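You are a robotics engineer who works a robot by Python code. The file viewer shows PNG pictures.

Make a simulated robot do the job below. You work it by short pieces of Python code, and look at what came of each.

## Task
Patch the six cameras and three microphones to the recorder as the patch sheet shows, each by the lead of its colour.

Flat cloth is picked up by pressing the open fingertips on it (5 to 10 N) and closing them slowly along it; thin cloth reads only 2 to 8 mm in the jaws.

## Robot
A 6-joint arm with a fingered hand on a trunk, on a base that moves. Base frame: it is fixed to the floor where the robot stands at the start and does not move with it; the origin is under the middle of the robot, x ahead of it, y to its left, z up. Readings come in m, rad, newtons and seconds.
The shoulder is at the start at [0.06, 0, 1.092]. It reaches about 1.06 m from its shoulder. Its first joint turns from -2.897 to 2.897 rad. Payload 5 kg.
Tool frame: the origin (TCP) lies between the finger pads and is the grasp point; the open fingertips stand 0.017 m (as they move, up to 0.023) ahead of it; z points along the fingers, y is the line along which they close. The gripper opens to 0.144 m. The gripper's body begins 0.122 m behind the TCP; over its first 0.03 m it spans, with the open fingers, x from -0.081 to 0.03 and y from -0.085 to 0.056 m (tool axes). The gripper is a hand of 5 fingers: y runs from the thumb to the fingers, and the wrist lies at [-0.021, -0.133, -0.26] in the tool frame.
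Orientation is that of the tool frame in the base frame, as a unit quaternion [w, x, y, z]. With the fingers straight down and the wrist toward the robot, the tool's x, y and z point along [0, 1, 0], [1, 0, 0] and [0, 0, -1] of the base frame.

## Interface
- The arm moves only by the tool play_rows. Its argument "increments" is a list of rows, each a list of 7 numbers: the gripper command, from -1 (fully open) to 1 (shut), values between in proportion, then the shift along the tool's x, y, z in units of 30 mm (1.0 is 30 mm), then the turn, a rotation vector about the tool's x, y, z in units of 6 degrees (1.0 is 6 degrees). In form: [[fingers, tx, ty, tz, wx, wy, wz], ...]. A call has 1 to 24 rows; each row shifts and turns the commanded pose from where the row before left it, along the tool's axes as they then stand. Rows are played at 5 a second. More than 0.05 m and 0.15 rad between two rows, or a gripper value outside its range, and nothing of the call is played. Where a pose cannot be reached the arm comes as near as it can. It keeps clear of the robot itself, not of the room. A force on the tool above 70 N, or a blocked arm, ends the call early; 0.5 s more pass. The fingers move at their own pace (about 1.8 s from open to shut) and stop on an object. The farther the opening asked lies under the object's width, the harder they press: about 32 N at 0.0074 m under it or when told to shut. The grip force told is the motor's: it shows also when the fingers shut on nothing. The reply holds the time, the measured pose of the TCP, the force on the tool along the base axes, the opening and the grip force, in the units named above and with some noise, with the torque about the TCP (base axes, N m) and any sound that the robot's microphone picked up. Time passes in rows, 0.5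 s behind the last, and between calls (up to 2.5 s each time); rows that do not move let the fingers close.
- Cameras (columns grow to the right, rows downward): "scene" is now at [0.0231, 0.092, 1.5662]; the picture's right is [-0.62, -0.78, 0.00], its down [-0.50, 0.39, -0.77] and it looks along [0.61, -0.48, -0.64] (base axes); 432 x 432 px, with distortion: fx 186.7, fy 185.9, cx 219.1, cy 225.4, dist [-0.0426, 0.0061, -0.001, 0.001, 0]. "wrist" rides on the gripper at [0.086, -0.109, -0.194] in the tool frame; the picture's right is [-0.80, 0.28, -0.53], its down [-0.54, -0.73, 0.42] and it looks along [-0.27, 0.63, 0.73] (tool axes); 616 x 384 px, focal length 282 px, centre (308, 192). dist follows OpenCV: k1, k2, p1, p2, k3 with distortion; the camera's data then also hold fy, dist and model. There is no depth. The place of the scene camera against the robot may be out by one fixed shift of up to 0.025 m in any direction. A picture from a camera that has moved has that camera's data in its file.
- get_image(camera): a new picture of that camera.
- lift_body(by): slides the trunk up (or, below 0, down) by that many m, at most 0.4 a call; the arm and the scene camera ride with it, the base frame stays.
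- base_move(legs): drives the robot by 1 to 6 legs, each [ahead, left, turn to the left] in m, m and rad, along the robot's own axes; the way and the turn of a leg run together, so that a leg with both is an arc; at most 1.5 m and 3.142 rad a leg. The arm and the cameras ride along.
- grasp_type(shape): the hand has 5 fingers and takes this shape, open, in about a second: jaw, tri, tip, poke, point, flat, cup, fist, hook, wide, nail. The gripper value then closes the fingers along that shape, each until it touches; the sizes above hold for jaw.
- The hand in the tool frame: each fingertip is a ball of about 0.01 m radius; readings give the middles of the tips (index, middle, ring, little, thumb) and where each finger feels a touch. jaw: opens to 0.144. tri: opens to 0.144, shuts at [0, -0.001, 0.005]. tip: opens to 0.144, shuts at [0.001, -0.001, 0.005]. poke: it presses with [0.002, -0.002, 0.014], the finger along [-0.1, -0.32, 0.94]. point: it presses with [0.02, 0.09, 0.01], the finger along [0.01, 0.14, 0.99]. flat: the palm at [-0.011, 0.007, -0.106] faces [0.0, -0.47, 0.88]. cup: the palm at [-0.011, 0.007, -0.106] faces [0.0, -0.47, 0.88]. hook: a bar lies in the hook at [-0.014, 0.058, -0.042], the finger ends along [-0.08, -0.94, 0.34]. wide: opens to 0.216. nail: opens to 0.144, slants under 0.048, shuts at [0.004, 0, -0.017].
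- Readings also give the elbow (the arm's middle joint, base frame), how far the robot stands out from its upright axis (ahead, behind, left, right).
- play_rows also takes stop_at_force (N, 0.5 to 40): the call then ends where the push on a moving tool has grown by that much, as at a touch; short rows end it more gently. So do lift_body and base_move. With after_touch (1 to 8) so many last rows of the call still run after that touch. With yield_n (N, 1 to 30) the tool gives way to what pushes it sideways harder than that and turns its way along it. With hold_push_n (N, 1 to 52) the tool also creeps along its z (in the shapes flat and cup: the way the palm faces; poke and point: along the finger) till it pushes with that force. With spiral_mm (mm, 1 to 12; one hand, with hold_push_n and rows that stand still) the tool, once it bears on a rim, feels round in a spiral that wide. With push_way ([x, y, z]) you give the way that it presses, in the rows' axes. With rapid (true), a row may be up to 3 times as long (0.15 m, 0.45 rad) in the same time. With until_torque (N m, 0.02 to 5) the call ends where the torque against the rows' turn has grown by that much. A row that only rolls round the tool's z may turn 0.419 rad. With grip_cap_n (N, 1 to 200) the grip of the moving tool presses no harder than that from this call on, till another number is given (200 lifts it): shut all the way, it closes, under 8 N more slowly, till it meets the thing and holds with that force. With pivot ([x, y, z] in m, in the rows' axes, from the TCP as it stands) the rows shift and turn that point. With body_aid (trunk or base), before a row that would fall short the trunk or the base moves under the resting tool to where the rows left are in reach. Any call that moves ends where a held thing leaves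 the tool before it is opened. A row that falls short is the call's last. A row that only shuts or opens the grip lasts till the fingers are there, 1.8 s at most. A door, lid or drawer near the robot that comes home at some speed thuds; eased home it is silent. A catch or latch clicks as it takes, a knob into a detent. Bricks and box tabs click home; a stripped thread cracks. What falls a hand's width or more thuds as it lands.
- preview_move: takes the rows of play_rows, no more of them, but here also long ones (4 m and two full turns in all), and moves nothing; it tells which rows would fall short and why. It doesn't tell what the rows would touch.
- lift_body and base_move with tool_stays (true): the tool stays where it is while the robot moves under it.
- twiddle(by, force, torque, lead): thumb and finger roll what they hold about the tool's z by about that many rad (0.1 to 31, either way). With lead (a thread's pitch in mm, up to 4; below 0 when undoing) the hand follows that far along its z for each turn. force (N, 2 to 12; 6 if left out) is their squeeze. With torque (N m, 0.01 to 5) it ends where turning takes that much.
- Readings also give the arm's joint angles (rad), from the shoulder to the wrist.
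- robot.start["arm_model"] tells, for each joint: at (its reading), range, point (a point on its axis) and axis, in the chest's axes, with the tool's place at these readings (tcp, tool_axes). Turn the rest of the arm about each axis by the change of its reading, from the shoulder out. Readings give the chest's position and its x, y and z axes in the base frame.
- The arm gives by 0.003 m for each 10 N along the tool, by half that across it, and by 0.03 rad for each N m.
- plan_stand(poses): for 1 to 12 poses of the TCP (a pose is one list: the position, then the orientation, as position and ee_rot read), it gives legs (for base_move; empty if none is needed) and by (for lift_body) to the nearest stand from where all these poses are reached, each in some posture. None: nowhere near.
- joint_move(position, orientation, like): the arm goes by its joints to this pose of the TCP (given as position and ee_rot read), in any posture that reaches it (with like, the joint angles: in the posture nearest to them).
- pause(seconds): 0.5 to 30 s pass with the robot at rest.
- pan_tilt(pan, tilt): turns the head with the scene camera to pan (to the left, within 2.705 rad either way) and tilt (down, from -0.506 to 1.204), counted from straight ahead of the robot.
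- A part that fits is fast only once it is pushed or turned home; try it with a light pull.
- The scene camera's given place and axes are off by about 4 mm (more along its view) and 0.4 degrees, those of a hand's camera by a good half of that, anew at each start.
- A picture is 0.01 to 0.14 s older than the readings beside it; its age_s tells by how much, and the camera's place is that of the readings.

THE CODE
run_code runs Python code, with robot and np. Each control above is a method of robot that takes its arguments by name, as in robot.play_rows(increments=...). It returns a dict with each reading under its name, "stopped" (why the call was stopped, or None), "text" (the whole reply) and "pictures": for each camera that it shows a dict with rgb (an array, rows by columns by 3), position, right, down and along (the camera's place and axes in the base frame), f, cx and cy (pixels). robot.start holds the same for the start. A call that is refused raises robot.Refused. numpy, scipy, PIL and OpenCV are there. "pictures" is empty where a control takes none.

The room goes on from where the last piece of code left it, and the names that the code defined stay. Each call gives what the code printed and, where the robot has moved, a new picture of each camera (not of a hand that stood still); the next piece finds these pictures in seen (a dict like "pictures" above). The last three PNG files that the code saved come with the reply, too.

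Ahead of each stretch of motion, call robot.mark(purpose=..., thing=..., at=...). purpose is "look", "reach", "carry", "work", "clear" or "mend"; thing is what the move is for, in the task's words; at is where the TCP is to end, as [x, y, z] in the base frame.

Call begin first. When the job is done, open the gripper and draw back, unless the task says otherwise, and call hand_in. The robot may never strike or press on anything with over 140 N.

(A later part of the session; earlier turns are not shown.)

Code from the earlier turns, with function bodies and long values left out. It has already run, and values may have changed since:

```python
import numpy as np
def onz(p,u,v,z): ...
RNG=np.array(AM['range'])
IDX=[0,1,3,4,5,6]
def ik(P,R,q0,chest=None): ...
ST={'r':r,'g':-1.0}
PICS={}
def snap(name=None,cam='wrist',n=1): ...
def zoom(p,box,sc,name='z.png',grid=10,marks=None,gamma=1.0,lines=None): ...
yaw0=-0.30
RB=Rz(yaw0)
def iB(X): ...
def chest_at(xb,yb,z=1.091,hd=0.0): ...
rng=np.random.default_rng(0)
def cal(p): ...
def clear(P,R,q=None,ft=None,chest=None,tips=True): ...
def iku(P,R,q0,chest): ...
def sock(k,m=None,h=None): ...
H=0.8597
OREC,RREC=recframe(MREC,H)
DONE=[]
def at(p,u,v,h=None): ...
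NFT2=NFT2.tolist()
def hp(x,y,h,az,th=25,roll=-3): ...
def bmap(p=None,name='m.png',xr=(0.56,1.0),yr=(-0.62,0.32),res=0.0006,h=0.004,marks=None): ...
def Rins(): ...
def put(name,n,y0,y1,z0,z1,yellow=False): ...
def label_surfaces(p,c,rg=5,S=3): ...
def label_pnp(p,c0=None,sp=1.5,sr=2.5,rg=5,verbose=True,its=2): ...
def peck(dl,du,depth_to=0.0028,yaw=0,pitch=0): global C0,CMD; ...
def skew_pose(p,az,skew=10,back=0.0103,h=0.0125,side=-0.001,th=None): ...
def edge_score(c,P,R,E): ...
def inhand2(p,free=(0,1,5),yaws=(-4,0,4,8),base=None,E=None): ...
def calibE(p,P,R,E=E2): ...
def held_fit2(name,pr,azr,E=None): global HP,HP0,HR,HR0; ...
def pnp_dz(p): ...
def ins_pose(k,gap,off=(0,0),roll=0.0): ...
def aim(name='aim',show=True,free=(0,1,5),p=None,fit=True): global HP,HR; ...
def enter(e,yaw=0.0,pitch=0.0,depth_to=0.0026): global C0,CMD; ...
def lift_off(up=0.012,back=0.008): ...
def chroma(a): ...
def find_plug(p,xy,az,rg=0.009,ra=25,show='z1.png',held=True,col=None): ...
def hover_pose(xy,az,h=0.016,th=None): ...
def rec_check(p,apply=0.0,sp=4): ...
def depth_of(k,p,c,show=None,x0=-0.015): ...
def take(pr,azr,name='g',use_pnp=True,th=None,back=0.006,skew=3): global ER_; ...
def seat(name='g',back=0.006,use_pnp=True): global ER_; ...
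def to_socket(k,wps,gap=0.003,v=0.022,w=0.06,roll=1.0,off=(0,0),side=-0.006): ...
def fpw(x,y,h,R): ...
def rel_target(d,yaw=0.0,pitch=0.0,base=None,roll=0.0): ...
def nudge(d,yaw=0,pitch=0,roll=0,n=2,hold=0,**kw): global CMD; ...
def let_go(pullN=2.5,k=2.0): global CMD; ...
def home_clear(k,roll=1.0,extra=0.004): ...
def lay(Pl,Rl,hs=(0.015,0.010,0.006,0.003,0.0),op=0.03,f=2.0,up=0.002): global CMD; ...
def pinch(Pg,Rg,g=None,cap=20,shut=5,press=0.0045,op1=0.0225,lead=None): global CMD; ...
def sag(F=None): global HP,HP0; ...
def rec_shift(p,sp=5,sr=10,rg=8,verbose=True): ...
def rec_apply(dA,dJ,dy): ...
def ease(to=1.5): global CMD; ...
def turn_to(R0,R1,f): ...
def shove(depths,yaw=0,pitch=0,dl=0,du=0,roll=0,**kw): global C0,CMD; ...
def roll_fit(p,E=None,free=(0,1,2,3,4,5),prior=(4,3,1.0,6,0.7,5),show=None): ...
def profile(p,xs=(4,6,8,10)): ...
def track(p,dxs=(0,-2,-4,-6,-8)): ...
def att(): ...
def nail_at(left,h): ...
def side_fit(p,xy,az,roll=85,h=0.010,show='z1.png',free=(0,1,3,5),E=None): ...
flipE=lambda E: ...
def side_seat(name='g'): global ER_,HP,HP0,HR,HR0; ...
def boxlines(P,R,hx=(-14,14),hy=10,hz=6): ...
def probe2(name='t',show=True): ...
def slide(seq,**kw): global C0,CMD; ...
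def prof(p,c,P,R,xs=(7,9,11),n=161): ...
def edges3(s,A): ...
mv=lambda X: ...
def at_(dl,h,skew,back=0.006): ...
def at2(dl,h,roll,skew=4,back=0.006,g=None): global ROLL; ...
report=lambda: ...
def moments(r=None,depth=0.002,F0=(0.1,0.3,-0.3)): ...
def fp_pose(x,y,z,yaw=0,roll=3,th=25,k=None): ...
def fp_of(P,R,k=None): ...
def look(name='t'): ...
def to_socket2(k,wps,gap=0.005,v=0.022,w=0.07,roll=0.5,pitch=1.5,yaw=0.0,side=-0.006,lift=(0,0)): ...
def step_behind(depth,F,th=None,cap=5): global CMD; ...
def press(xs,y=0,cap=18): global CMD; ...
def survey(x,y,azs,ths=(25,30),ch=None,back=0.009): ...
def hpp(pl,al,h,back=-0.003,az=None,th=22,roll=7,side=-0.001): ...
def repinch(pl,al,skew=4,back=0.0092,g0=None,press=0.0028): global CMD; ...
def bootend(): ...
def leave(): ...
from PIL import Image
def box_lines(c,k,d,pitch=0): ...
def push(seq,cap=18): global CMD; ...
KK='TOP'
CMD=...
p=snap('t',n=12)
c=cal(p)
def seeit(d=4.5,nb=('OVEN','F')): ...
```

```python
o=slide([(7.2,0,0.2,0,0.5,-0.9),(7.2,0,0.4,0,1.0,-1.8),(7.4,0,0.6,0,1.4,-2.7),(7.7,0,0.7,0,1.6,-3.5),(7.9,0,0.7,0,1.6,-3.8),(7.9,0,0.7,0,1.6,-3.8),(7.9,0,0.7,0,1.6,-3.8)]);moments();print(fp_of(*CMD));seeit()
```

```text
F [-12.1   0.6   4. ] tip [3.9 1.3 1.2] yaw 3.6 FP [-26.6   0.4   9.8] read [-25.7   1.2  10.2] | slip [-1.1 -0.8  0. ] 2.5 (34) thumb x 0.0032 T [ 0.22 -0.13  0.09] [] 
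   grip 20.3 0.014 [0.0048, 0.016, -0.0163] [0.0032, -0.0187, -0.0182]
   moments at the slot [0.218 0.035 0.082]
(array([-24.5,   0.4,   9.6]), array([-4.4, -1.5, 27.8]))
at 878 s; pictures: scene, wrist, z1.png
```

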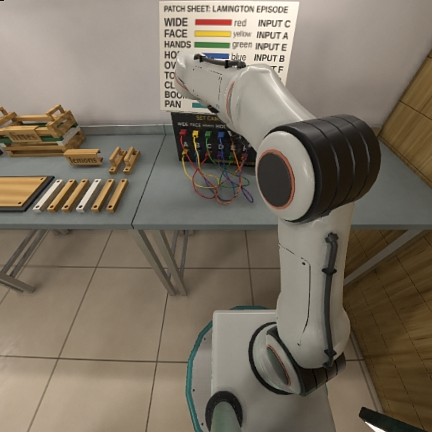

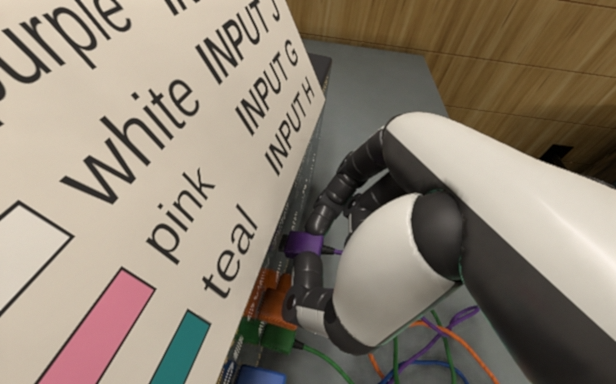

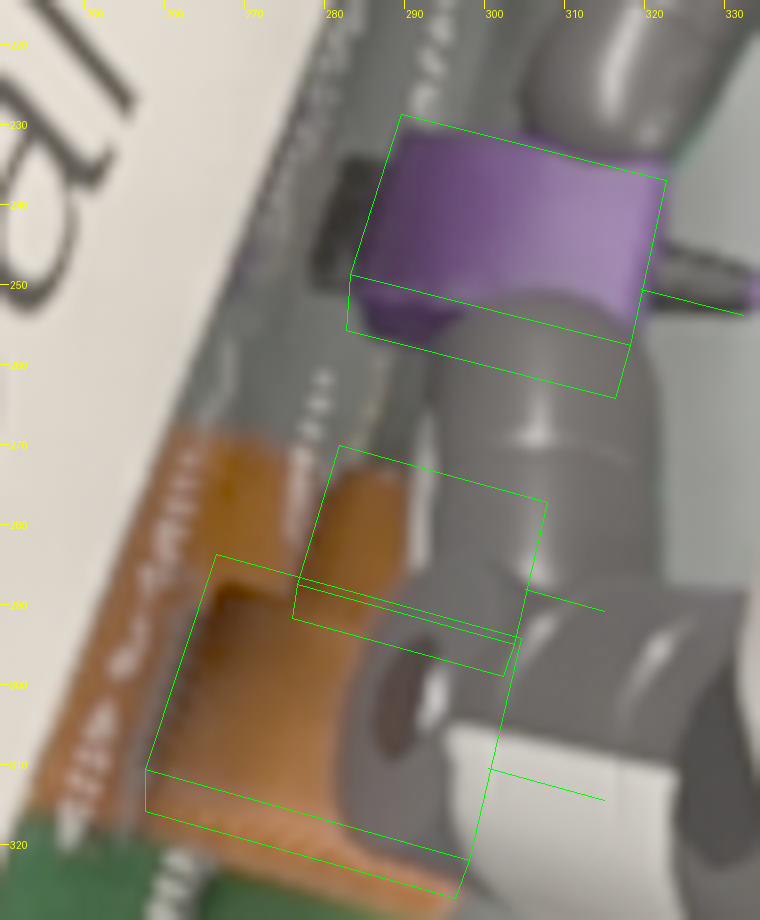

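```python
o=slide([(8.0,0,0,0,0,0.6),(8.2,0,0,0,0,1.2),(8.4,0,0,0,0,1.8),(8.4,0,0,0,0,1.8),(8.4,0,0,0,0,1.8)]);moments();print(fp_of(*CMD));seeit()
```

```text
F [-12.6   0.3   2.6] tip [3.9 1.1 0.7] yaw 3.0 FP [-26.2   0.2   9.3] read [-25.6   1.3   9.9] | slip [-1.4 -0.7 -0. ] 2.1 (33) thumb x 0.0032 T [ 0.01 -0.17  0.06] [] 
   grip 20.0 0.014 [0.0048, 0.016, -0.0163] [0.0032, -0.0187, -0.0182]
   moments at the slot [ 0.006 -0.035  0.059]
(array([-24. ,   0.1,   9.5]), array([-4.4,  0.3, 27.6]))
at 879 s; pictures: scene, wrist, z1.png
```

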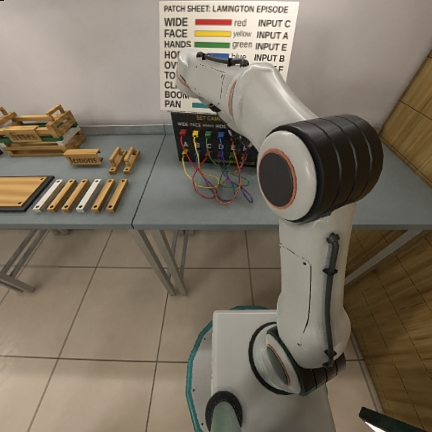

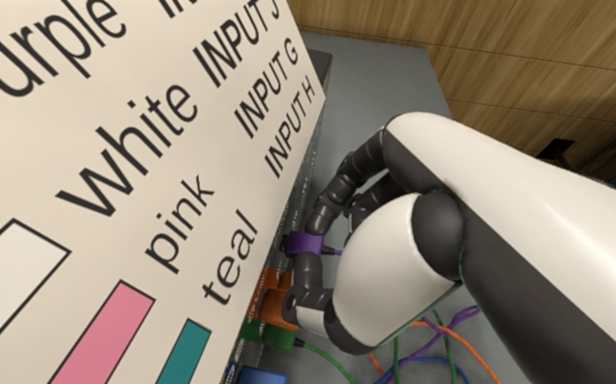

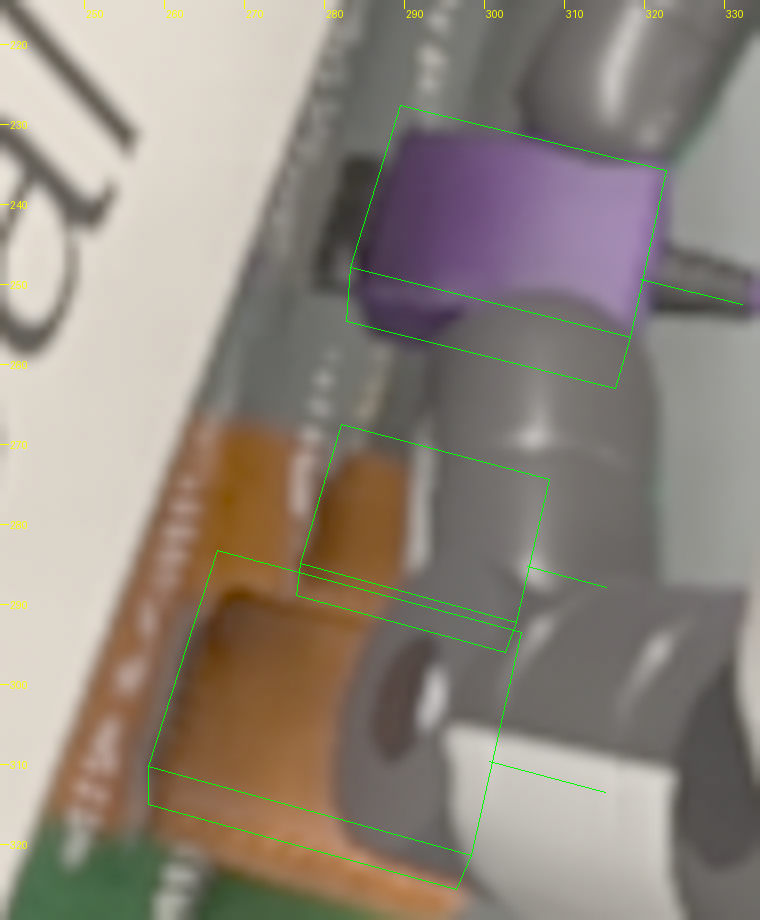

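```python
CMD=(CMD[0]+RREC@np.array([2.9,-1.3,-1.2])*1e-3,CMD[1])
step_behind(3.8,12,30);moments(depth=0.003)
try: bootend()
except Exception as ex: print(ex)
```

```text
F [-5.4  0.1  0.3] tip [ 3.6 -0.2  0. ] yaw -2.6 21 FP [-51.2  -0.3   4.8] read [-50.5   1.3   3. ] [[0.0094, -0.0004, -0.0133], None, None, None, [0.0104, -0.0062, -0.0123]] 0.0 5.4 []
   moments at the slot [ 0.029  0.01  -0.029]
contact at [-42.5   4.1   3.1] cmd (array([-47. ,  -0. ,   4.5]), array([-0.,  7., 30.]))
at 885 s; pictures: scene, wrist, z1.png
```

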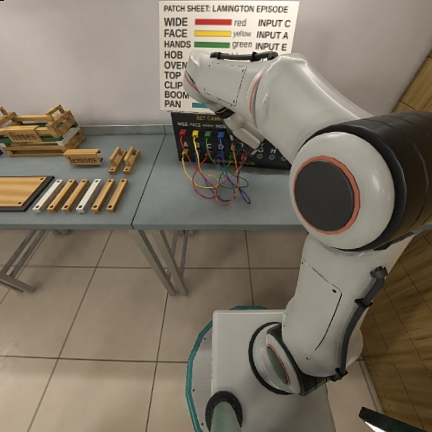

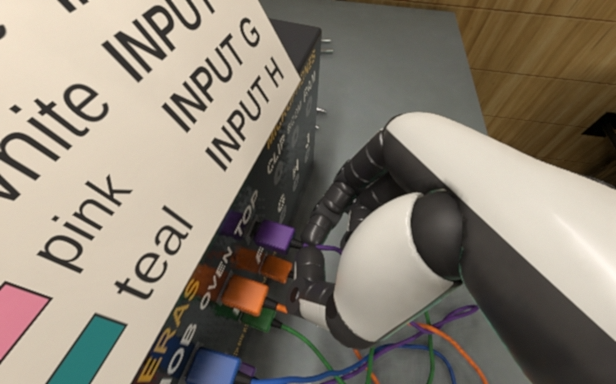

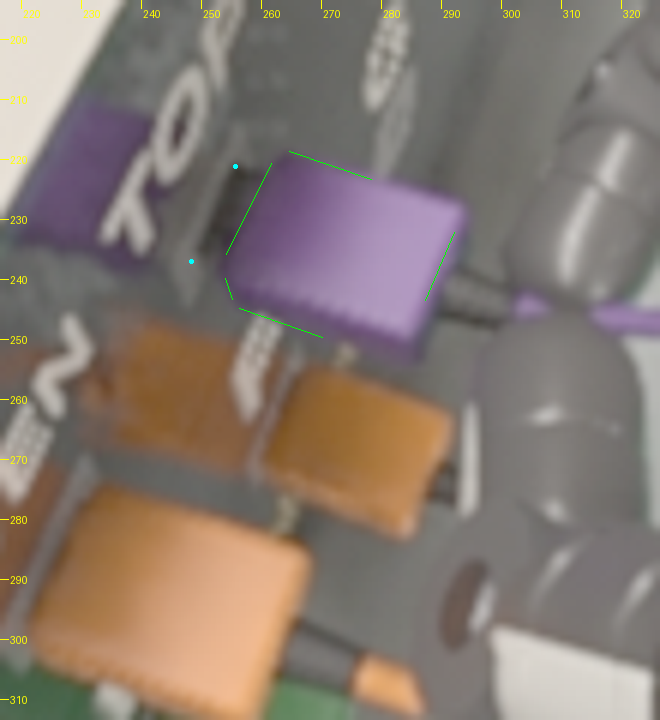

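```python
push([(-47,-1.2,4.3),(-45.5,-2.4,4),(-43.5,-3,3.6),(-41.5,-3.3,3.2),(-39.5,-3.5,2.8)])
```

```text
F [-12.9  -0.3   0. ] tip [ 8.8 -0.2  0. ] yaw 0.4 23 FP [-45.3  -3.4   4.1] read [-44.5  -2.8   4.5] [[0.0088, 0.0003, -0.014], None, None, None, [0.0093, -0.0068, -0.0144]] 0.0 18.1 ['heard: snap']
   moments at the slot [-0.004 -0.038  0.024]
contact at [-37.9  -0.2   5.4] cmd (array([-39.5,  -3.5,   2.8]), array([-0.,  7., 30.]))
at 887 s; pictures: scene, wrist, z1.png
```

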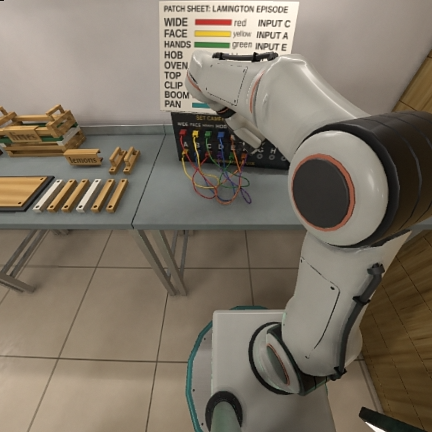

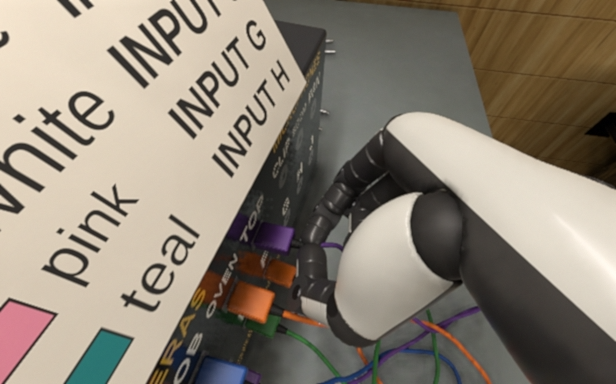

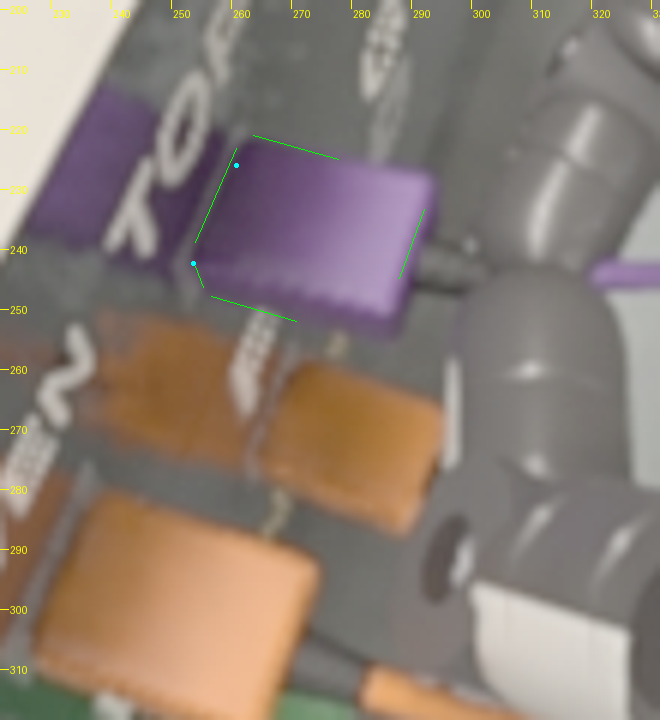

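```python
DONE.append('TOP')
rec_shift(PICS['t'])
print(list(PICS.keys()))
Image.fromarray(PICS['teal0']['rgb'].astype('uint8')).resize((1232,768),Image.LANCZOS).save('w.png')
for k in ('G','H','J','CLIP','BOOM','PAN','F','TOP'): print(k,np.round(iB(sock(k))-[0,0,H],4))
print(RNG,IDX)
```

```text
labels HOB:0.91 OVEN:0.84 TOP:0.89 CLIP:0.93 BOOM:0.92 PAN:0.93 H:0.94 J:0.94 CAM:0.79 | shift [-1.2 -1.1  0. ] rot [-2.  -2.5 -1.4]
{'A': [1.4, 0.3, -0.4], 'WIDE': [1.5, 0.4, -0.4], 'E': [1.0, 0.2, 0.0], 'J': [0.5, 0.2, 0.5]}
['w0', 's0', 's1', 'w1', 's2', 'w2', 's3', 'w3', 'w4', 's4', 'w5', 'w6', 'w7', 's7', 'w8', 's8', 'w9', 'w10', 's10', 'w11', 's11', 'w12', 'w13', 'w14', 'w15', 'w16', 'w17', 'w18', 'w19', 'w20', 'w21', 'w22', 'w23', 'w24', 'w25', 'w26', 'w27', 'w28', 'w29', 'w30', 'w31', 'w32', 'w33', 'w34', 'w35', 's35', 'w36', 'w37', 'w38', 'w39', 'w40', 's40', 'w41', 'w42', 'y2a', 'y2g', 'y2l', 'yA', 'yA2', 'yA3', 'yA4', 'yA5', 'yA6', 'yA7', 'yA8', 'yA9', 'yA10', 'yB1', 'yB2', 'yB3', 'yB4', 'yB5', 'yB6', 'yB7', 'yB8', 'yB9', 'yB10', 'yB11', 'yB12', 'yB13', 'yB14', 'yB15', 'yB16', 'sB', 'b1', 'b2', 'b3', 'b4', 'b5', 'b6', 'b7', 'b8', 'sb1', 'b9', 'b10', 'b11', 'b12', 'b13', 't', 'b14', 'b15', 'now', 'rb', 'rb2', 'rb3', 'aim', 'rb4', 'tp1', 'tp2', 'tp3', 'tp4', 'tp5', 'rb5', 'rb6', 'rb7', 'B_in', 'h', 'g', 't2', 't3', 's', 'pu0', 'c', 'teal0', 't1']
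G [ 0.9257 -0.1759  0.0545]
H [ 0.9187 -0.2237  0.0545]
J [ 0.9118 -0.2715  0.0545]
CLIP [ 0.9257 -0.1759  0.1344]
BOOM [ 0.9187 -0.2237  0.1344]
PAN [ 0.9118 -0.2715  0.1344]
F [ 0.9344 -0.1159  0.0545]
TOP [ 0.9344 -0.1159  0.1344]
[[-2.86234  2.86234]
 [-1.46608  2.05949]
 [ 0.       0.     ]
 [ 0.03491  2.56563]
 [-2.86234  2.86234]
 [-2.86234  2.86234]
 [-3.00197  3.00197]] [0, 1, 3, 4, 5, 6]
at 887 s; pictures: w.png
```

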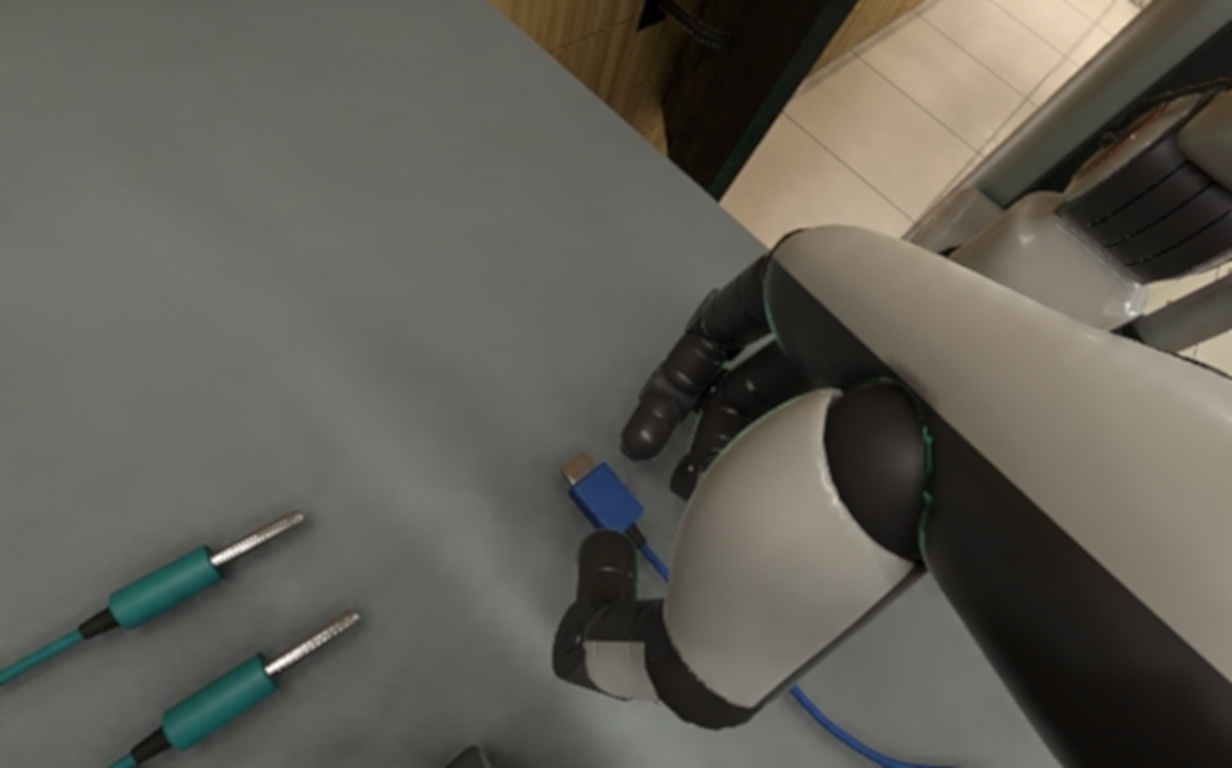

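```python
p=PICS['teal0']
for nm,(a,b,c_,d) in {'t1':((304,516),(216,561),(116,613),(84,631)),'t2':((360,615),(270,670),(170,731),(137,753))}.items():
    X=[at(p,(u-0.5)/2,(v-0.5)/2,0.006) for u,v in (a,b,c_,d)];X=np.array(X)[:,:2]
    print(nm,np.round(X,4).tolist(),np.round(np.linalg.norm(np.diff(X,axis=0),axis=1)*1000,1),np.degrees(np.arctan2(*(X[0]-X[2])[::-1])))
c=cal(p)
bmap(p,'z1.png',xr=(0.86,1.0),yr=(-0.46,-0.32),res=0.00016,h=0.006)
for k in PICS:
    if 'dist' in PICS[k]: print(k,np.round(iB(PICS[k]['position']),2),np.round(RB.T@PICS[k]['along'],2))
```

```text
t1 [[0.8994, -0.4132], [0.9283, -0.4194], [0.9571, -0.4254], [0.9657, -0.4268]] [29.5 29.4  8.7] 168.0183446609169
t2 [[0.9069, -0.3716], [0.9363, -0.378], [0.9645, -0.3842], [0.9733, -0.3856]] [30.  28.9  8.9] 167.61393001624228
s0 [-0.01  0.09  1.57] [ 0.72 -0.28 -0.64]
s1 [ 0.25 -0.02  1.34] [ 0.62 -0.   -0.78]
s2 [ 0.25 -0.02  1.34] [ 0.62 -0.   -0.78]
s3 [0.01 0.13 1.57] [ 0.8  -0.   -0.61]
s4 [0.41 0.   1.63] [ 0.62 -0.   -0.78]
s7 [0.41 0.   1.63] [ 0.62 -0.   -0.78]
s8 [0.41 0.   1.63] [ 0.62 -0.   -0.78]
s10 [0.34 0.21 1.51] [ 0.62 -0.   -0.78]
s11 [0.34 0.21 1.51] [ 0.62 -0.   -0.78]
s35 [0.34 0.21 1.44] [ 0.62 -0.   -0.78]
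s40 [0.34 0.21 1.44] [ 0.62 -0.   -0.78]
sB [ 0.25 -0.02  1.44] [ 0.62  0.   -0.78]
sb1 [ 0.41 -0.05  1.44] [ 0.62  0.   -0.78]
s [ 0.25 -0.02  1.44] [ 0.62  0.   -0.78]
at 887 s; pictures: z1.png
```

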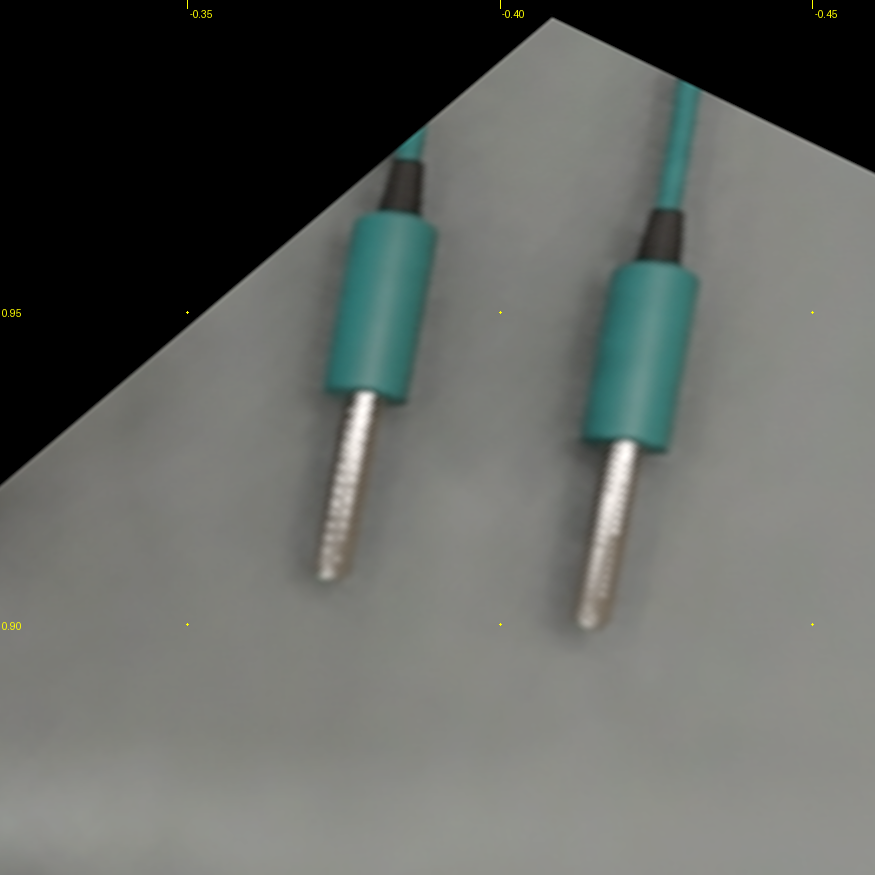

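```python
for i,k in enumerate(('sb1','s2','s8')):
    bmap(PICS[k],f'z{i+1}.png',xr=(0.8,1.26),yr=(-0.88,-0.25),res=0.0006,h=0.005)
```

```text
at 887 s; pictures: z1.png, z2.png, z3.png
```

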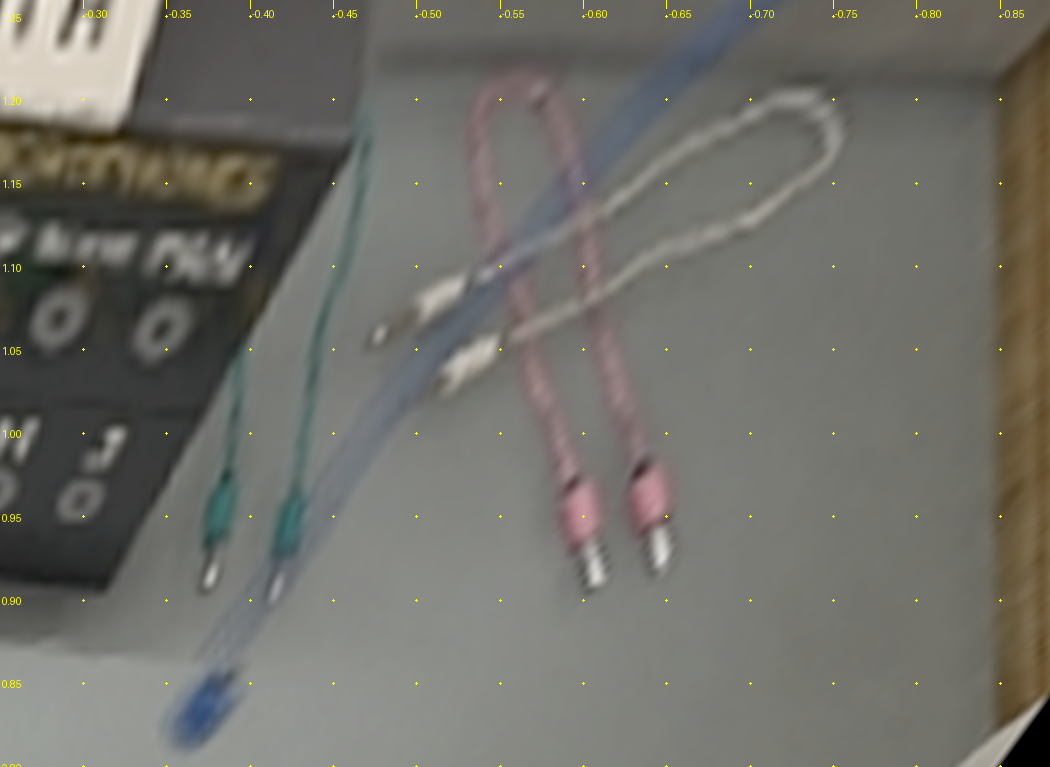

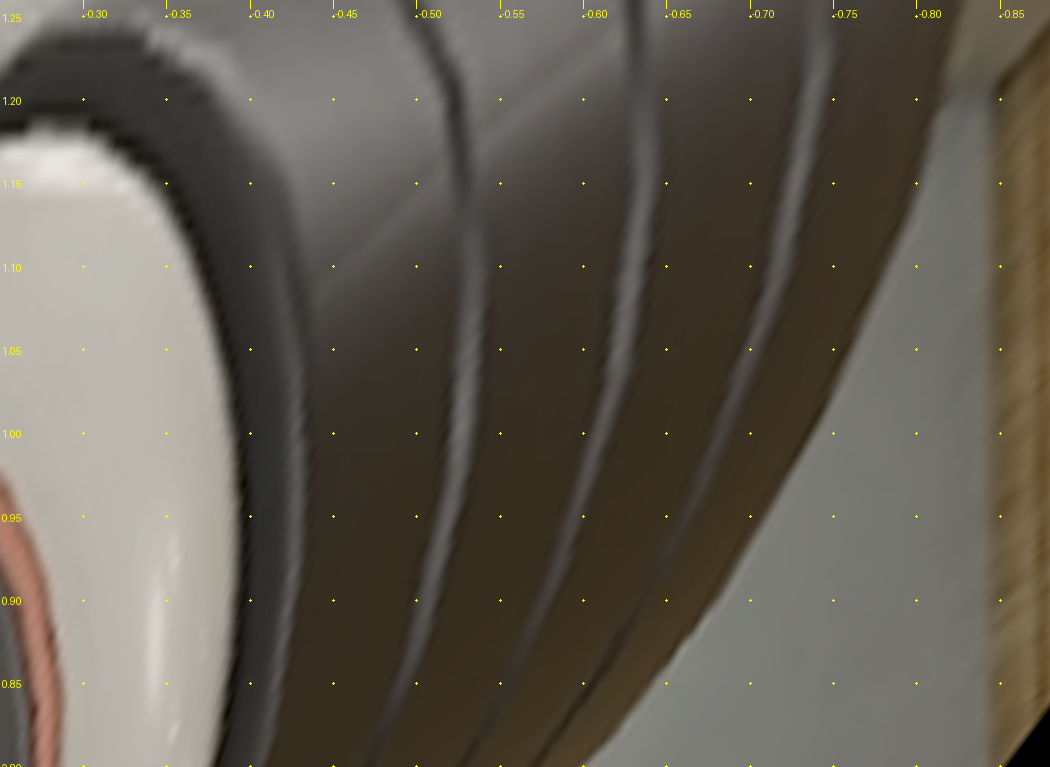

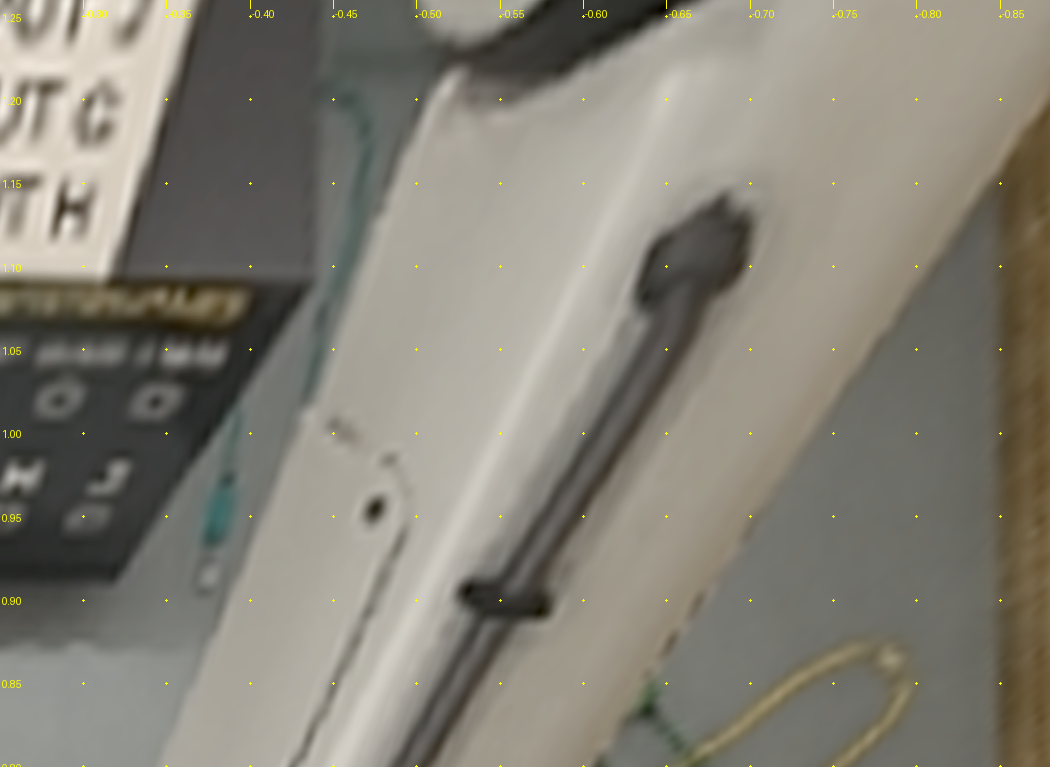

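```python
def jack_in(k,d,roll=30,th=30):
    return fp_pose(-52+d,0,0,0,roll,th,k=k)
picks={'teal':(0.947,-0.423,168),'teal2':(0.954,-0.382,168),'white':(1.045,-0.537,118),'white2':(1.082,-0.52,118),'pink':(0.956,-0.597,192),'pink2':(0.967,-0.641,192)}
def chain(poses,ch,q0,n=4):
    q=np.array(q0,float);Q=[];m={};err=0
    for (Pa,Ra),(Pb,Rb) in zip(poses[:-1],poses[1:]):
        for f in np.linspace(0,1,n+1)[(1 if Q else 0):]:
            P=Pa+(Pb-Pa)*f;R=turn_to(Ra,Rb,f);q,e=iku(P,R,q,ch);err=max(err,e);Q.append(q)
            for k,v in clear(P,R,q,ft=NFT2,chest=ch).items(): m[k]=min(m.get(k,9),v)
    return np.array(Q),m,err
def evalstand(xb,yb,z,hd=yaw0,names=('teal','white','pink'),verbose=False,roll=30):
    ch=chest_at(xb,yb,z,hd);out=[]
    q0=iku(*jack_in('G',28,roll),ST['r']['joint angles'],ch)[0]
    for nm in names:
        x,y,az=picks[nm]
        poses=[jack_in('G',28,roll),jack_in('J',-15,roll),hp(0.80,-0.33,0.07,45,30,10),hp(0.82,-0.40,0.07,100,30,2),hp(x-0.04,y,0.06,az-10,30,2),hp(x,y,0.0125,az,30,1.5)]
        Q,m,err=chain(poses,ch,q0);m.pop('bench');marg=np.minimum(Q[:,IDX]-RNG[IDX,0],RNG[IDX,1]-Q[:,IDX]).min(0);k=min(m,key=m.get)
        out.append(f"{nm}: e{err:.3f} m{marg.min():.2f}(q{marg.argmin()}) sh{Q[:,1].min():.2f} b{np.abs(Q[:,5]).min():.2f} {k}{m[k]:.3f}")
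        if verbose: print(np.round(Q[::2][:,IDX],2))
    print((xb,yb,z),' | '.join(out))
for z in (0.884,1.0,1.12):
    for xb,yb in ((0.375,-0.2),(0.375,-0.36),(0.375,-0.47),(0.3,-0.36),(0.3,-0.47)):
        evalstand(xb,yb,z)
```

```text
(0.375, -0.2, 0.884) teal: e0.007 m-0.28(q4) sh-0.60 b0.90 rec0.013 | white: e0.015 m0.17(q2) sh-0.60 b0.90 rec0.013 | pink: e0.077 m-0.78(q5) sh-0.60 b0.90 rec0.013
(0.375, -0.36, 0.884) teal: e0.000 m0.09(q2) sh-0.76 b0.89 rec0.013 | white: e0.000 m0.09(q2) sh-0.76 b0.89 rec0.013 | pink: e0.037 m-0.54(q5) sh-0.76 b0.89 rec0.013
(0.375, -0.47, 0.884) teal: e0.000 m0.11(q2) sh-0.70 b0.80 rec0.013 | white: e0.000 m0.11(q2) sh-0.70 b0.80 rec0.013 | pink: e0.014 m-0.39(q5) sh-0.70 b0.80 rec0.013
(0.3, -0.36, 0.884) teal: e0.000 m0.08(q4) sh-0.50 b0.75 rec0.013 | white: e0.000 m0.24(q2) sh-0.50 b0.75 rec0.013 | pink: e0.067 m-0.48(q5) sh-0.50 b0.75 rec0.013
(0.3, -0.47, 0.884) teal: e0.000 m0.26(q2) sh-0.45 b0.68 rec0.013 | white: e0.000 m0.26(q2) sh-0.45 b0.68 rec0.013 | pink: e0.045 m-0.31(q5) sh-0.45 b0.68 rec0.013
(0.375, -0.2, 1.0) teal: e0.000 m-0.04(q2) sh-0.47 b0.50 rec0.013 | white: e0.003 m-0.04(q2) sh-0.47 b0.50 rec0.013 | pink: e0.056 m-0.78(q5) sh-0.47 b0.50 rec0.013
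(0.375, -0.36, 1.0) teal: e0.000 m-0.15(q2) sh-0.66 b0.49 rec0.013 | white: e0.000 m-0.15(q2) sh-0.66 b0.49 rec0.013 | pink: e0.011 m-0.56(q5) sh-0.66 b0.49 rec0.013
(0.375, -0.47, 1.0) teal: e0.000 m-0.12(q2) sh-0.58 b0.40 rec0.013 | white: e0.000 m-0.12(q2) sh-0.58 b0.40 rec0.013 | pink: e0.000 m-0.12(q2) sh-0.58 b0.40 rec0.013
(0.3, -0.36, 1.0) teal: e0.000 m0.03(q2) sh-0.37 b0.37 rec0.013 | white: e0.000 m0.03(q2) sh-0.37 b0.37 rec0.013 | pink: e0.047 m-0.50(q5) sh-0.37 b0.37 rec0.013
(0.3, -0.47, 1.0) teal: e0.000 m0.06(q2) sh-0.31 b0.29 rec0.013 | white: e0.000 m0.06(q2) sh-0.31 b0.29 rec0.013 | pink: e0.023 m-0.35(q5) sh-0.31 b0.29 rec0.013
(0.375, -0.2, 1.12) teal: e0.000 m-0.15(q2) sh-0.13 b0.04 rec0.013 | white: e0.001 m-0.15(q2) sh-0.13 b0.04 rec0.013 | pink: e0.050 m-0.62(q4) sh-0.13 b0.04 rec0.013
(0.375, -0.36, 1.12) teal: e0.000 m-3.44(q3) sh-0.28 b0.12 rec0.013 | white: e0.000 m-2.97(q3) sh-0.28 b0.12 rec0.013 | pink: e0.000 m-4.51(q3) sh-0.28 b0.12 rec0.013
(0.375, -0.47, 1.12) teal: e0.000 m-3.27(q3) sh-0.20 b0.20 rec0.013 | white: e0.000 m-2.79(q3) sh-0.20 b0.20 rec0.013 | pink: e0.000 m-3.93(q3) sh-0.20 b0.20 rec0.013
(0.3, -0.36, 1.12) teal: e0.000 m-3.54(q3) sh-0.05 b0.14 rec0.013 | white: e0.000 m-3.05(q3) sh-0.05 b0.14 rec0.013 | pink: e0.041 m-5.09(q3) sh-0.05 b0.14 rec0.013
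(0.3, -0.47, 1.12) teal: e0.000 m-3.36(q3) sh0.00 b0.18 rec0.013 | white: e0.000 m-2.87(q3) sh0.00 b0.18 rec0.013 | pink: e0.017 m-4.90(q3) sh0.00 b0.18 rec0.013
at 887 s; pictures: none, as the robot has not moved
```

```python
evalstand(0.33,-0.42,0.93,verbose=True)
ch=chest_at(0.33,-0.42,0.93,yaw0)
for nm,(x,y,az) in picks.items():
    for th,roll in ((30,1.5),(15,1.5)):
        P,R=hp(x,y,0.0125,az,th,roll);sols=[]
        for i in range(40):
            q0=np.zeros(7);q0[IDX]=rng.uniform(RNG[IDX,0],RNG[IDX,1]);q,e=ik(P,R,q0,ch)
            if e<1e-4 and not any(np.abs(q-s).max()<0.05 for s in sols): sols.append(q)
        print(nm,th,'wrist',np.round(iB(P+R@[-0.021,-0.133,-0.26]),2),[np.round(s[IDX],2).tolist() for s in sols],{k:round(v,3) for k,v in clear(P,R,ft=NFT2).items() if v<0.06})
```

```text
[[-0.65  0.11  1.87 -0.83  1.24  2.54]
 [-0.61 -0.03  2.02 -0.82  1.2   2.52]
 [-0.55 -0.16  2.16 -0.8   1.16  2.48]
 [-0.45 -0.37  2.35 -0.81  0.95  2.03]
 [-0.24 -0.55  2.47 -0.53  0.71  1.29]
 [ 0.18 -0.45  2.43  0.47  0.7  -0.29]
 [ 0.4  -0.18  2.22  0.59  1.14 -1.19]
 [ 0.37  0.21  1.8   0.34  1.57 -1.62]
 [ 0.28  0.57  1.31 -0.03  2.07 -2.05]
 [ 0.25  0.68  1.18 -0.09  2.14 -2.13]
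 [ 0.23  0.81  1.04 -0.16  2.22 -2.22]]
[[-0.65  0.11  1.87 -0.83  1.24  2.54]
 [-0.61 -0.03  2.02 -0.82  1.2   2.52]
 [-0.55 -0.16  2.16 -0.8   1.16  2.48]
 [-0.45 -0.37  2.35 -0.81  0.95  2.03]
 [-0.24 -0.55  2.47 -0.53  0.71  1.29]
 [ 0.18 -0.45  2.43  0.47  0.7  -0.29]
 [ 0.4  -0.18  2.22  0.59  1.14 -1.19]
 [ 0.46  0.17  1.85  0.53  1.27 -1.29]
 [ 0.49  0.53  1.37  0.4   1.46 -1.32]
 [ 0.48  0.65  1.24  0.37  1.53 -1.4 ]
 [ 0.46  0.78  1.09  0.33  1.61 -1.46]]
[[-0.65  0.11  1.87 -0.83  1.24  2.54]
 [-0.61 -0.03  2.02 -0.82  1.2   2.52]
 [-0.55 -0.16  2.16 -0.8   1.16  2.48]
 [-0.45 -0.37  2.35 -0.81  0.95  2.03]
 [-0.24 -0.55  2.47 -0.53  0.71  1.29]
 [ 0.18 -0.45  2.43  0.47  0.7  -0.29]
 [ 0.4  -0.18  2.22  0.59  1.14 -1.19]
 [ 0.48  0.42  1.52  0.08  1.91 -1.93]
 [ 0.42  0.9   0.75 -1.15  3.14 -3.3 ]
 [ 0.39  0.97  0.67 -1.19  3.14 -3.36]
 [ 0.36  1.04  0.59 -1.23  3.14 -3.43]]
(0.33, -0.42, 0.93) teal: e0.000 m0.09(q2) sh-0.55 b0.59 rec0.013 | white: e0.000 m0.09(q2) sh-0.55 b0.59 rec0.013 | pink: e0.030 m-0.43(q5) sh-0.55 b0.59 rec0.013
teal 30 wrist [ 1.06 -0.58  1.07] [[0.23, 0.81, 1.04, -1.72, -2.22, 2.51], [0.23, 0.81, 1.04, -0.16, 2.22, -2.22]] {'bench': 0.002, 'rec': 0.04}
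teal 15 wrist [ 1.   -0.56  1.1 ] [[0.23, 0.6, 1.3, -1.94, -1.84, 2.1], [0.23, 0.6, 1.3, 0.03, 1.84, -2.2]] {'bench': 0.002, 'rec': 0.039}
teal2 30 wrist [ 1.07 -0.54  1.07] [[0.17, 0.8, 1.04, -0.1, 2.16, -2.14], [0.17, 0.8, 1.04, -1.73, -2.16, 2.51]] {'bench': 0.002, 'rec': -0.002}
teal2 15 wrist [ 1.01 -0.52  1.1 ] [[0.16, 0.59, 1.31, -1.95, -1.79, 2.13], [0.16, 0.59, 1.31, 0.08, 1.79, -2.13]] {'bench': 0.002, 'rec': -0.002}
white 30 wrist [ 1.   -0.72  1.07] [[0.46, 0.78, 1.09, 0.33, 1.61, -1.46], [0.46, 0.78, 1.09, -1.85, -1.61, 2.64]] {'bench': 0.002}
white 15 wrist [ 0.97 -0.67  1.1 ] [[0.41, 0.61, 1.29, 0.34, 1.31, -1.45], [0.41, 0.61, 1.29, -2.07, -1.31, 2.42]] {'bench': 0.002}
white2 30 wrist [ 1.04 -0.71  1.07] [[0.41, 0.88, 0.91, -1.85, -1.64, 2.74], [0.41, 0.88, 0.91, 0.31, 1.64, -1.39]] {'bench': 0.002, 'lip': 0.052}
white2 15 wrist [ 1.01 -0.66  1.1 ] [[0.36, 0.7, 1.14, 0.31, 1.33, -1.38], [0.36, 0.7, 1.14, -2.08, -1.33, 2.51]] {'bench': 0.002, 'lip': 0.059}
pink 30 wrist [ 1.12 -0.69  1.07] [] {'bench': 0.002}
pink 15 wrist [ 1.07 -0.7   1.1 ] [[0.39, 1.02, 0.59, -1.44, -2.85, 2.44]] {'bench': 0.002}
pink2 30 wrist [ 1.13 -0.74  1.07] [] {'bench': 0.002}
pink2 15 wrist [ 1.08 -0.75  1.1 ] [] {'bench': 0.002}
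at 887 s; pictures: none, as the robot has not moved
```

```python
PICS['snow']=snap(cam='scene',n=4)
ims=[Image.fromarray(PICS[k]['rgb'].astype('uint8')).resize((648,648),Image.LANCZOS) for k in ('s0','s3','sb1','snow')]
im=Image.new('RGB',(1296,1296))
for i,a in enumerate(ims): im.paste(a,((i%2)*648,(i//2)*648))
im.save('z1.png')
```

```text
at 887 s; pictures: z1.png
```

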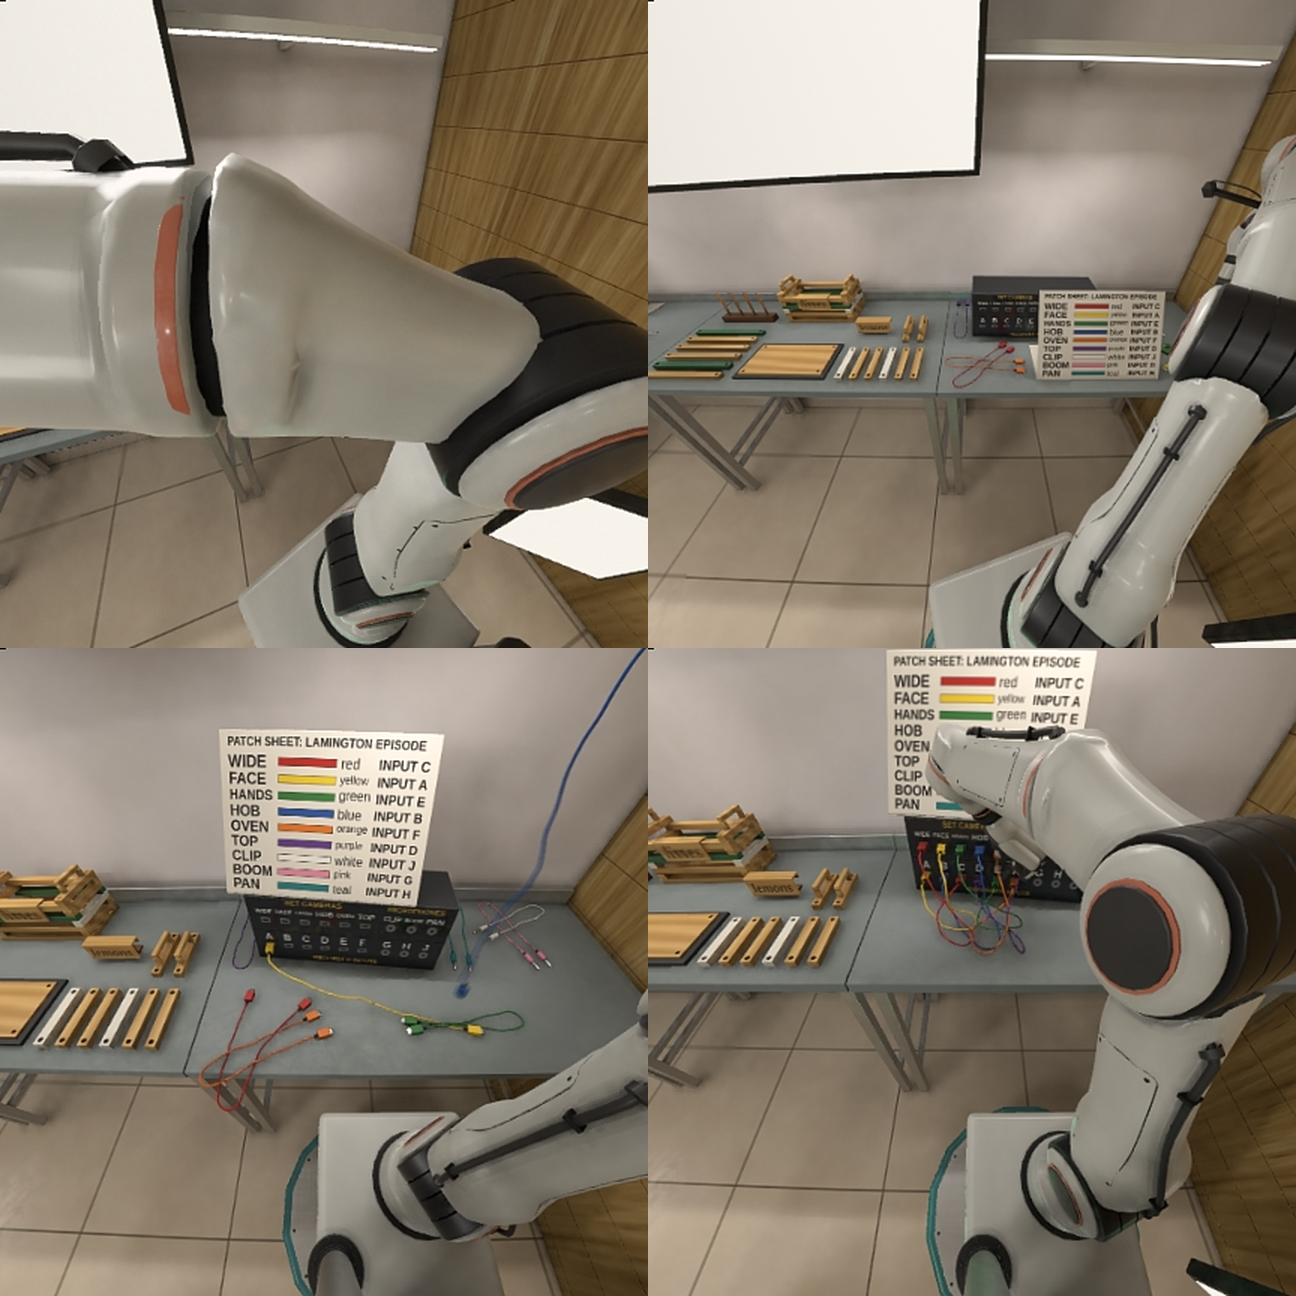

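```python
def rayof(k,u,v):
    c=cal(PICS[k]);a=onz(c,u,v,0.0);d=a-c['position'];return c['position'],d/np.linalg.norm(d)
def tri(obs):
    A=np.zeros((3,3));b=np.zeros(3);R_=[rayof(*o) for o in obs]
    for o,d in R_: M=np.eye(3)-np.outer(d,d);A+=M;b+=M@o
    X=np.linalg.solve(A,b);print(np.round(iB(X),3),[round(np.linalg.norm(np.cross(X-o,d)),3) for o,d in R_]);return X
tri([('s3',370,417),('snow',359,413)]);tri([('s0',322,354),('snow',359,413)]);tri([('s0',322,354),('s3',370,427),('snow',359,413)])
tri([('s0',405,326),('s3',370,417)]);tri([('s0',405,326),('snow',363,407)]);tri([('s3',370,417),('snow',363,407)])
```

```text
[ 0.1   -0.535  0.38 ] [np.float64(0.005), np.float64(0.005)]
[ 0.085 -0.585  0.278] [np.float64(0.001), np.float64(0.001)]
[ 0.081 -0.596  0.254] [np.float64(0.006), np.float64(0.007), np.float64(0.001)]
[-0.004  0.18   1.625] [np.float64(0.003), np.float64(0.003)]
[ 0.117 -0.086  1.295] [np.float64(0.134), np.float64(0.134)]
[ 0.106 -0.592  0.301] [np.float64(0.004), np.float64(0.004)]
at 887 s; pictures: none, as the robot has not moved
```

```python
def pickscan(xb,yb,z,hd,x,y,azs,th=30,roll=1.5):
    ch=chest_at(xb,yb,z,hd);q=np.array([0.4,0.5,0,1.4,0.4,1.4,-1.3]);out=[]
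    for az in azs:
        P,R=hp(x,y,0.0125,az,th,roll);q,e=iku(P,R,q,ch);marg=np.minimum(q[IDX]-RNG[IDX,0],RNG[IDX,1]-q[IDX])
        out.append(f'{az}:'+('ERR' if e>1e-3 else f'{marg.min():.2f}(q{marg.argmin()})'))
    print((xb,yb,z,round(hd-yaw0,2)),th,(x,y),' '.join(out))
for z in (0.88,1.0,1.1,1.18):
    for th in (30,25,20):
        pickscan(0.38,-0.375,z,yaw0,0.956,-0.597,(140,160,170,175,180,185,192),th)
for z in (1.0,1.18):
    pickscan(0.38,-0.375,z,yaw0-0.4,0.956,-0.597,(140,160,170,175,180,185,192),25)
    pickscan(0.38,-0.375,z,yaw0,0.956,-0.597,(140,160,170,175,180,185,192),25,-6)
    pickscan(0.38,-0.375,z,yaw0,0.956,-0.597,(140,160,170,175,180,185,192),25,8)
```

```text
(0.38, -0.375, 0.88, 0.0) 30 (0.956, -0.597) 140:0.59(q4) 160:-0.05(q4) 170:ERR 175:ERR 180:ERR 185:ERR 192:ERR
(0.38, -0.375, 0.88, 0.0) 25 (0.956, -0.597) 140:0.73(q4) 160:0.27(q4) 170:-0.21(q4) 175:ERR 180:ERR 185:ERR 192:ERR
(0.38, -0.375, 0.88, 0.0) 20 (0.956, -0.597) 140:0.85(q4) 160:0.47(q5) 170:0.18(q5) 175:-0.01(q5) 180:-0.37(q5) 185:ERR 192:ERR
(0.38, -0.375, 1.0, 0.0) 30 (0.956, -0.597) 140:0.88(q4) 160:0.50(q4) 170:0.25(q5) 175:0.09(q5) 180:-0.11(q5) 185:-0.45(q5) 192:ERR
(0.38, -0.375, 1.0, 0.0) 25 (0.956, -0.597) 140:0.89(q5) 160:0.54(q5) 170:0.33(q5) 175:0.22(q5) 180:0.09(q5) 185:-0.04(q5) 192:-0.24(q5)
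(0.38, -0.375, 1.0, 0.0) 20 (0.956, -0.597) 140:0.88(q5) 160:0.56(q5) 170:0.37(q5) 175:0.27(q5) 180:0.16(q5) 185:0.06(q5) 192:-0.10(q5)
(0.38, -0.375, 1.1, 0.0) 30 (0.956, -0.597) 140:0.88(q5) 160:0.57(q5) 170:0.38(q5) 175:0.27(q5) 180:0.16(q5) 185:0.04(q5) 192:-0.13(q5)
(0.38, -0.375, 1.1, 0.0) 25 (0.956, -0.597) 140:0.87(q5) 160:0.58(q5) 170:0.42(q5) 175:0.32(q5) 180:0.23(q5) 185:0.14(q5) 192:0.00(q5)
(0.38, -0.375, 1.1, 0.0) 20 (0.956, -0.597) 140:0.85(q5) 160:0.58(q5) 170:0.42(q5) 175:0.34(q5) 180:0.26(q5) 185:0.17(q5) 192:0.05(q5)
(0.38, -0.375, 1.18, 0.0) 30 (0.956, -0.597) 140:0.87(q5) 160:0.59(q5) 170:0.42(q5) 175:0.33(q5) 180:0.22(q5) 185:0.12(q5) 192:-0.04(q5)
(0.38, -0.375, 1.18, 0.0) 25 (0.956, -0.597) 140:0.85(q5) 160:0.60(q5) 170:0.45(q5) 175:0.36(q5) 180:0.28(q5) 185:0.19(q5) 192:0.07(q5)
(0.38, -0.375, 1.18, 0.0) 20 (0.956, -0.597) 140:0.82(q5) 160:0.58(q5) 170:0.44(q5) 175:0.37(q5) 180:0.29(q5) 185:0.22(q5) 192:0.11(q5)
(0.38, -0.375, 1.0, -0.4) 25 (0.956, -0.597) 140:0.92(q5) 160:0.59(q5) 170:0.39(q5) 175:0.28(q5) 180:0.17(q5) 185:0.04(q5) 192:-0.14(q5)
(0.38, -0.375, 1.0, 0.0) 25 (0.956, -0.597) 140:0.77(q5) 160:0.43(q5) 170:0.18(q5) 175:0.03(q5) 180:-0.18(q5) 185:ERR 192:ERR
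(0.38, -0.375, 1.0, 0.0) 25 (0.956, -0.597) 140:0.99(q5) 160:0.64(q5) 170:0.45(q5) 175:0.35(q5) 180:0.25(q5) 185:0.15(q5) 192:0.01(q5)
(0.38, -0.375, 1.18, -0.4) 25 (0.956, -0.597) 140:0.87(q5) 160:0.63(q5) 170:0.49(q5) 175:0.41(q5) 180:0.33(q5) 185:0.25(q5) 192:0.13(q5)
(0.38, -0.375, 1.18, 0.0) 25 (0.956, -0.597) 140:0.71(q5) 160:0.47(q5) 170:0.30(q5) 175:0.21(q5) 180:0.10(q5) 185:-0.02(q5) 192:-0.24(q5)
(0.38, -0.375, 1.18, 0.0) 25 (0.956, -0.597) 140:0.97(q5) 160:0.71(q5) 170:0.56(q5) 175:0.49(q5) 180:0.41(q5) 185:0.34(q5) 192:0.24(q5)
at 887 s; pictures: none, as the robot has not moved
```

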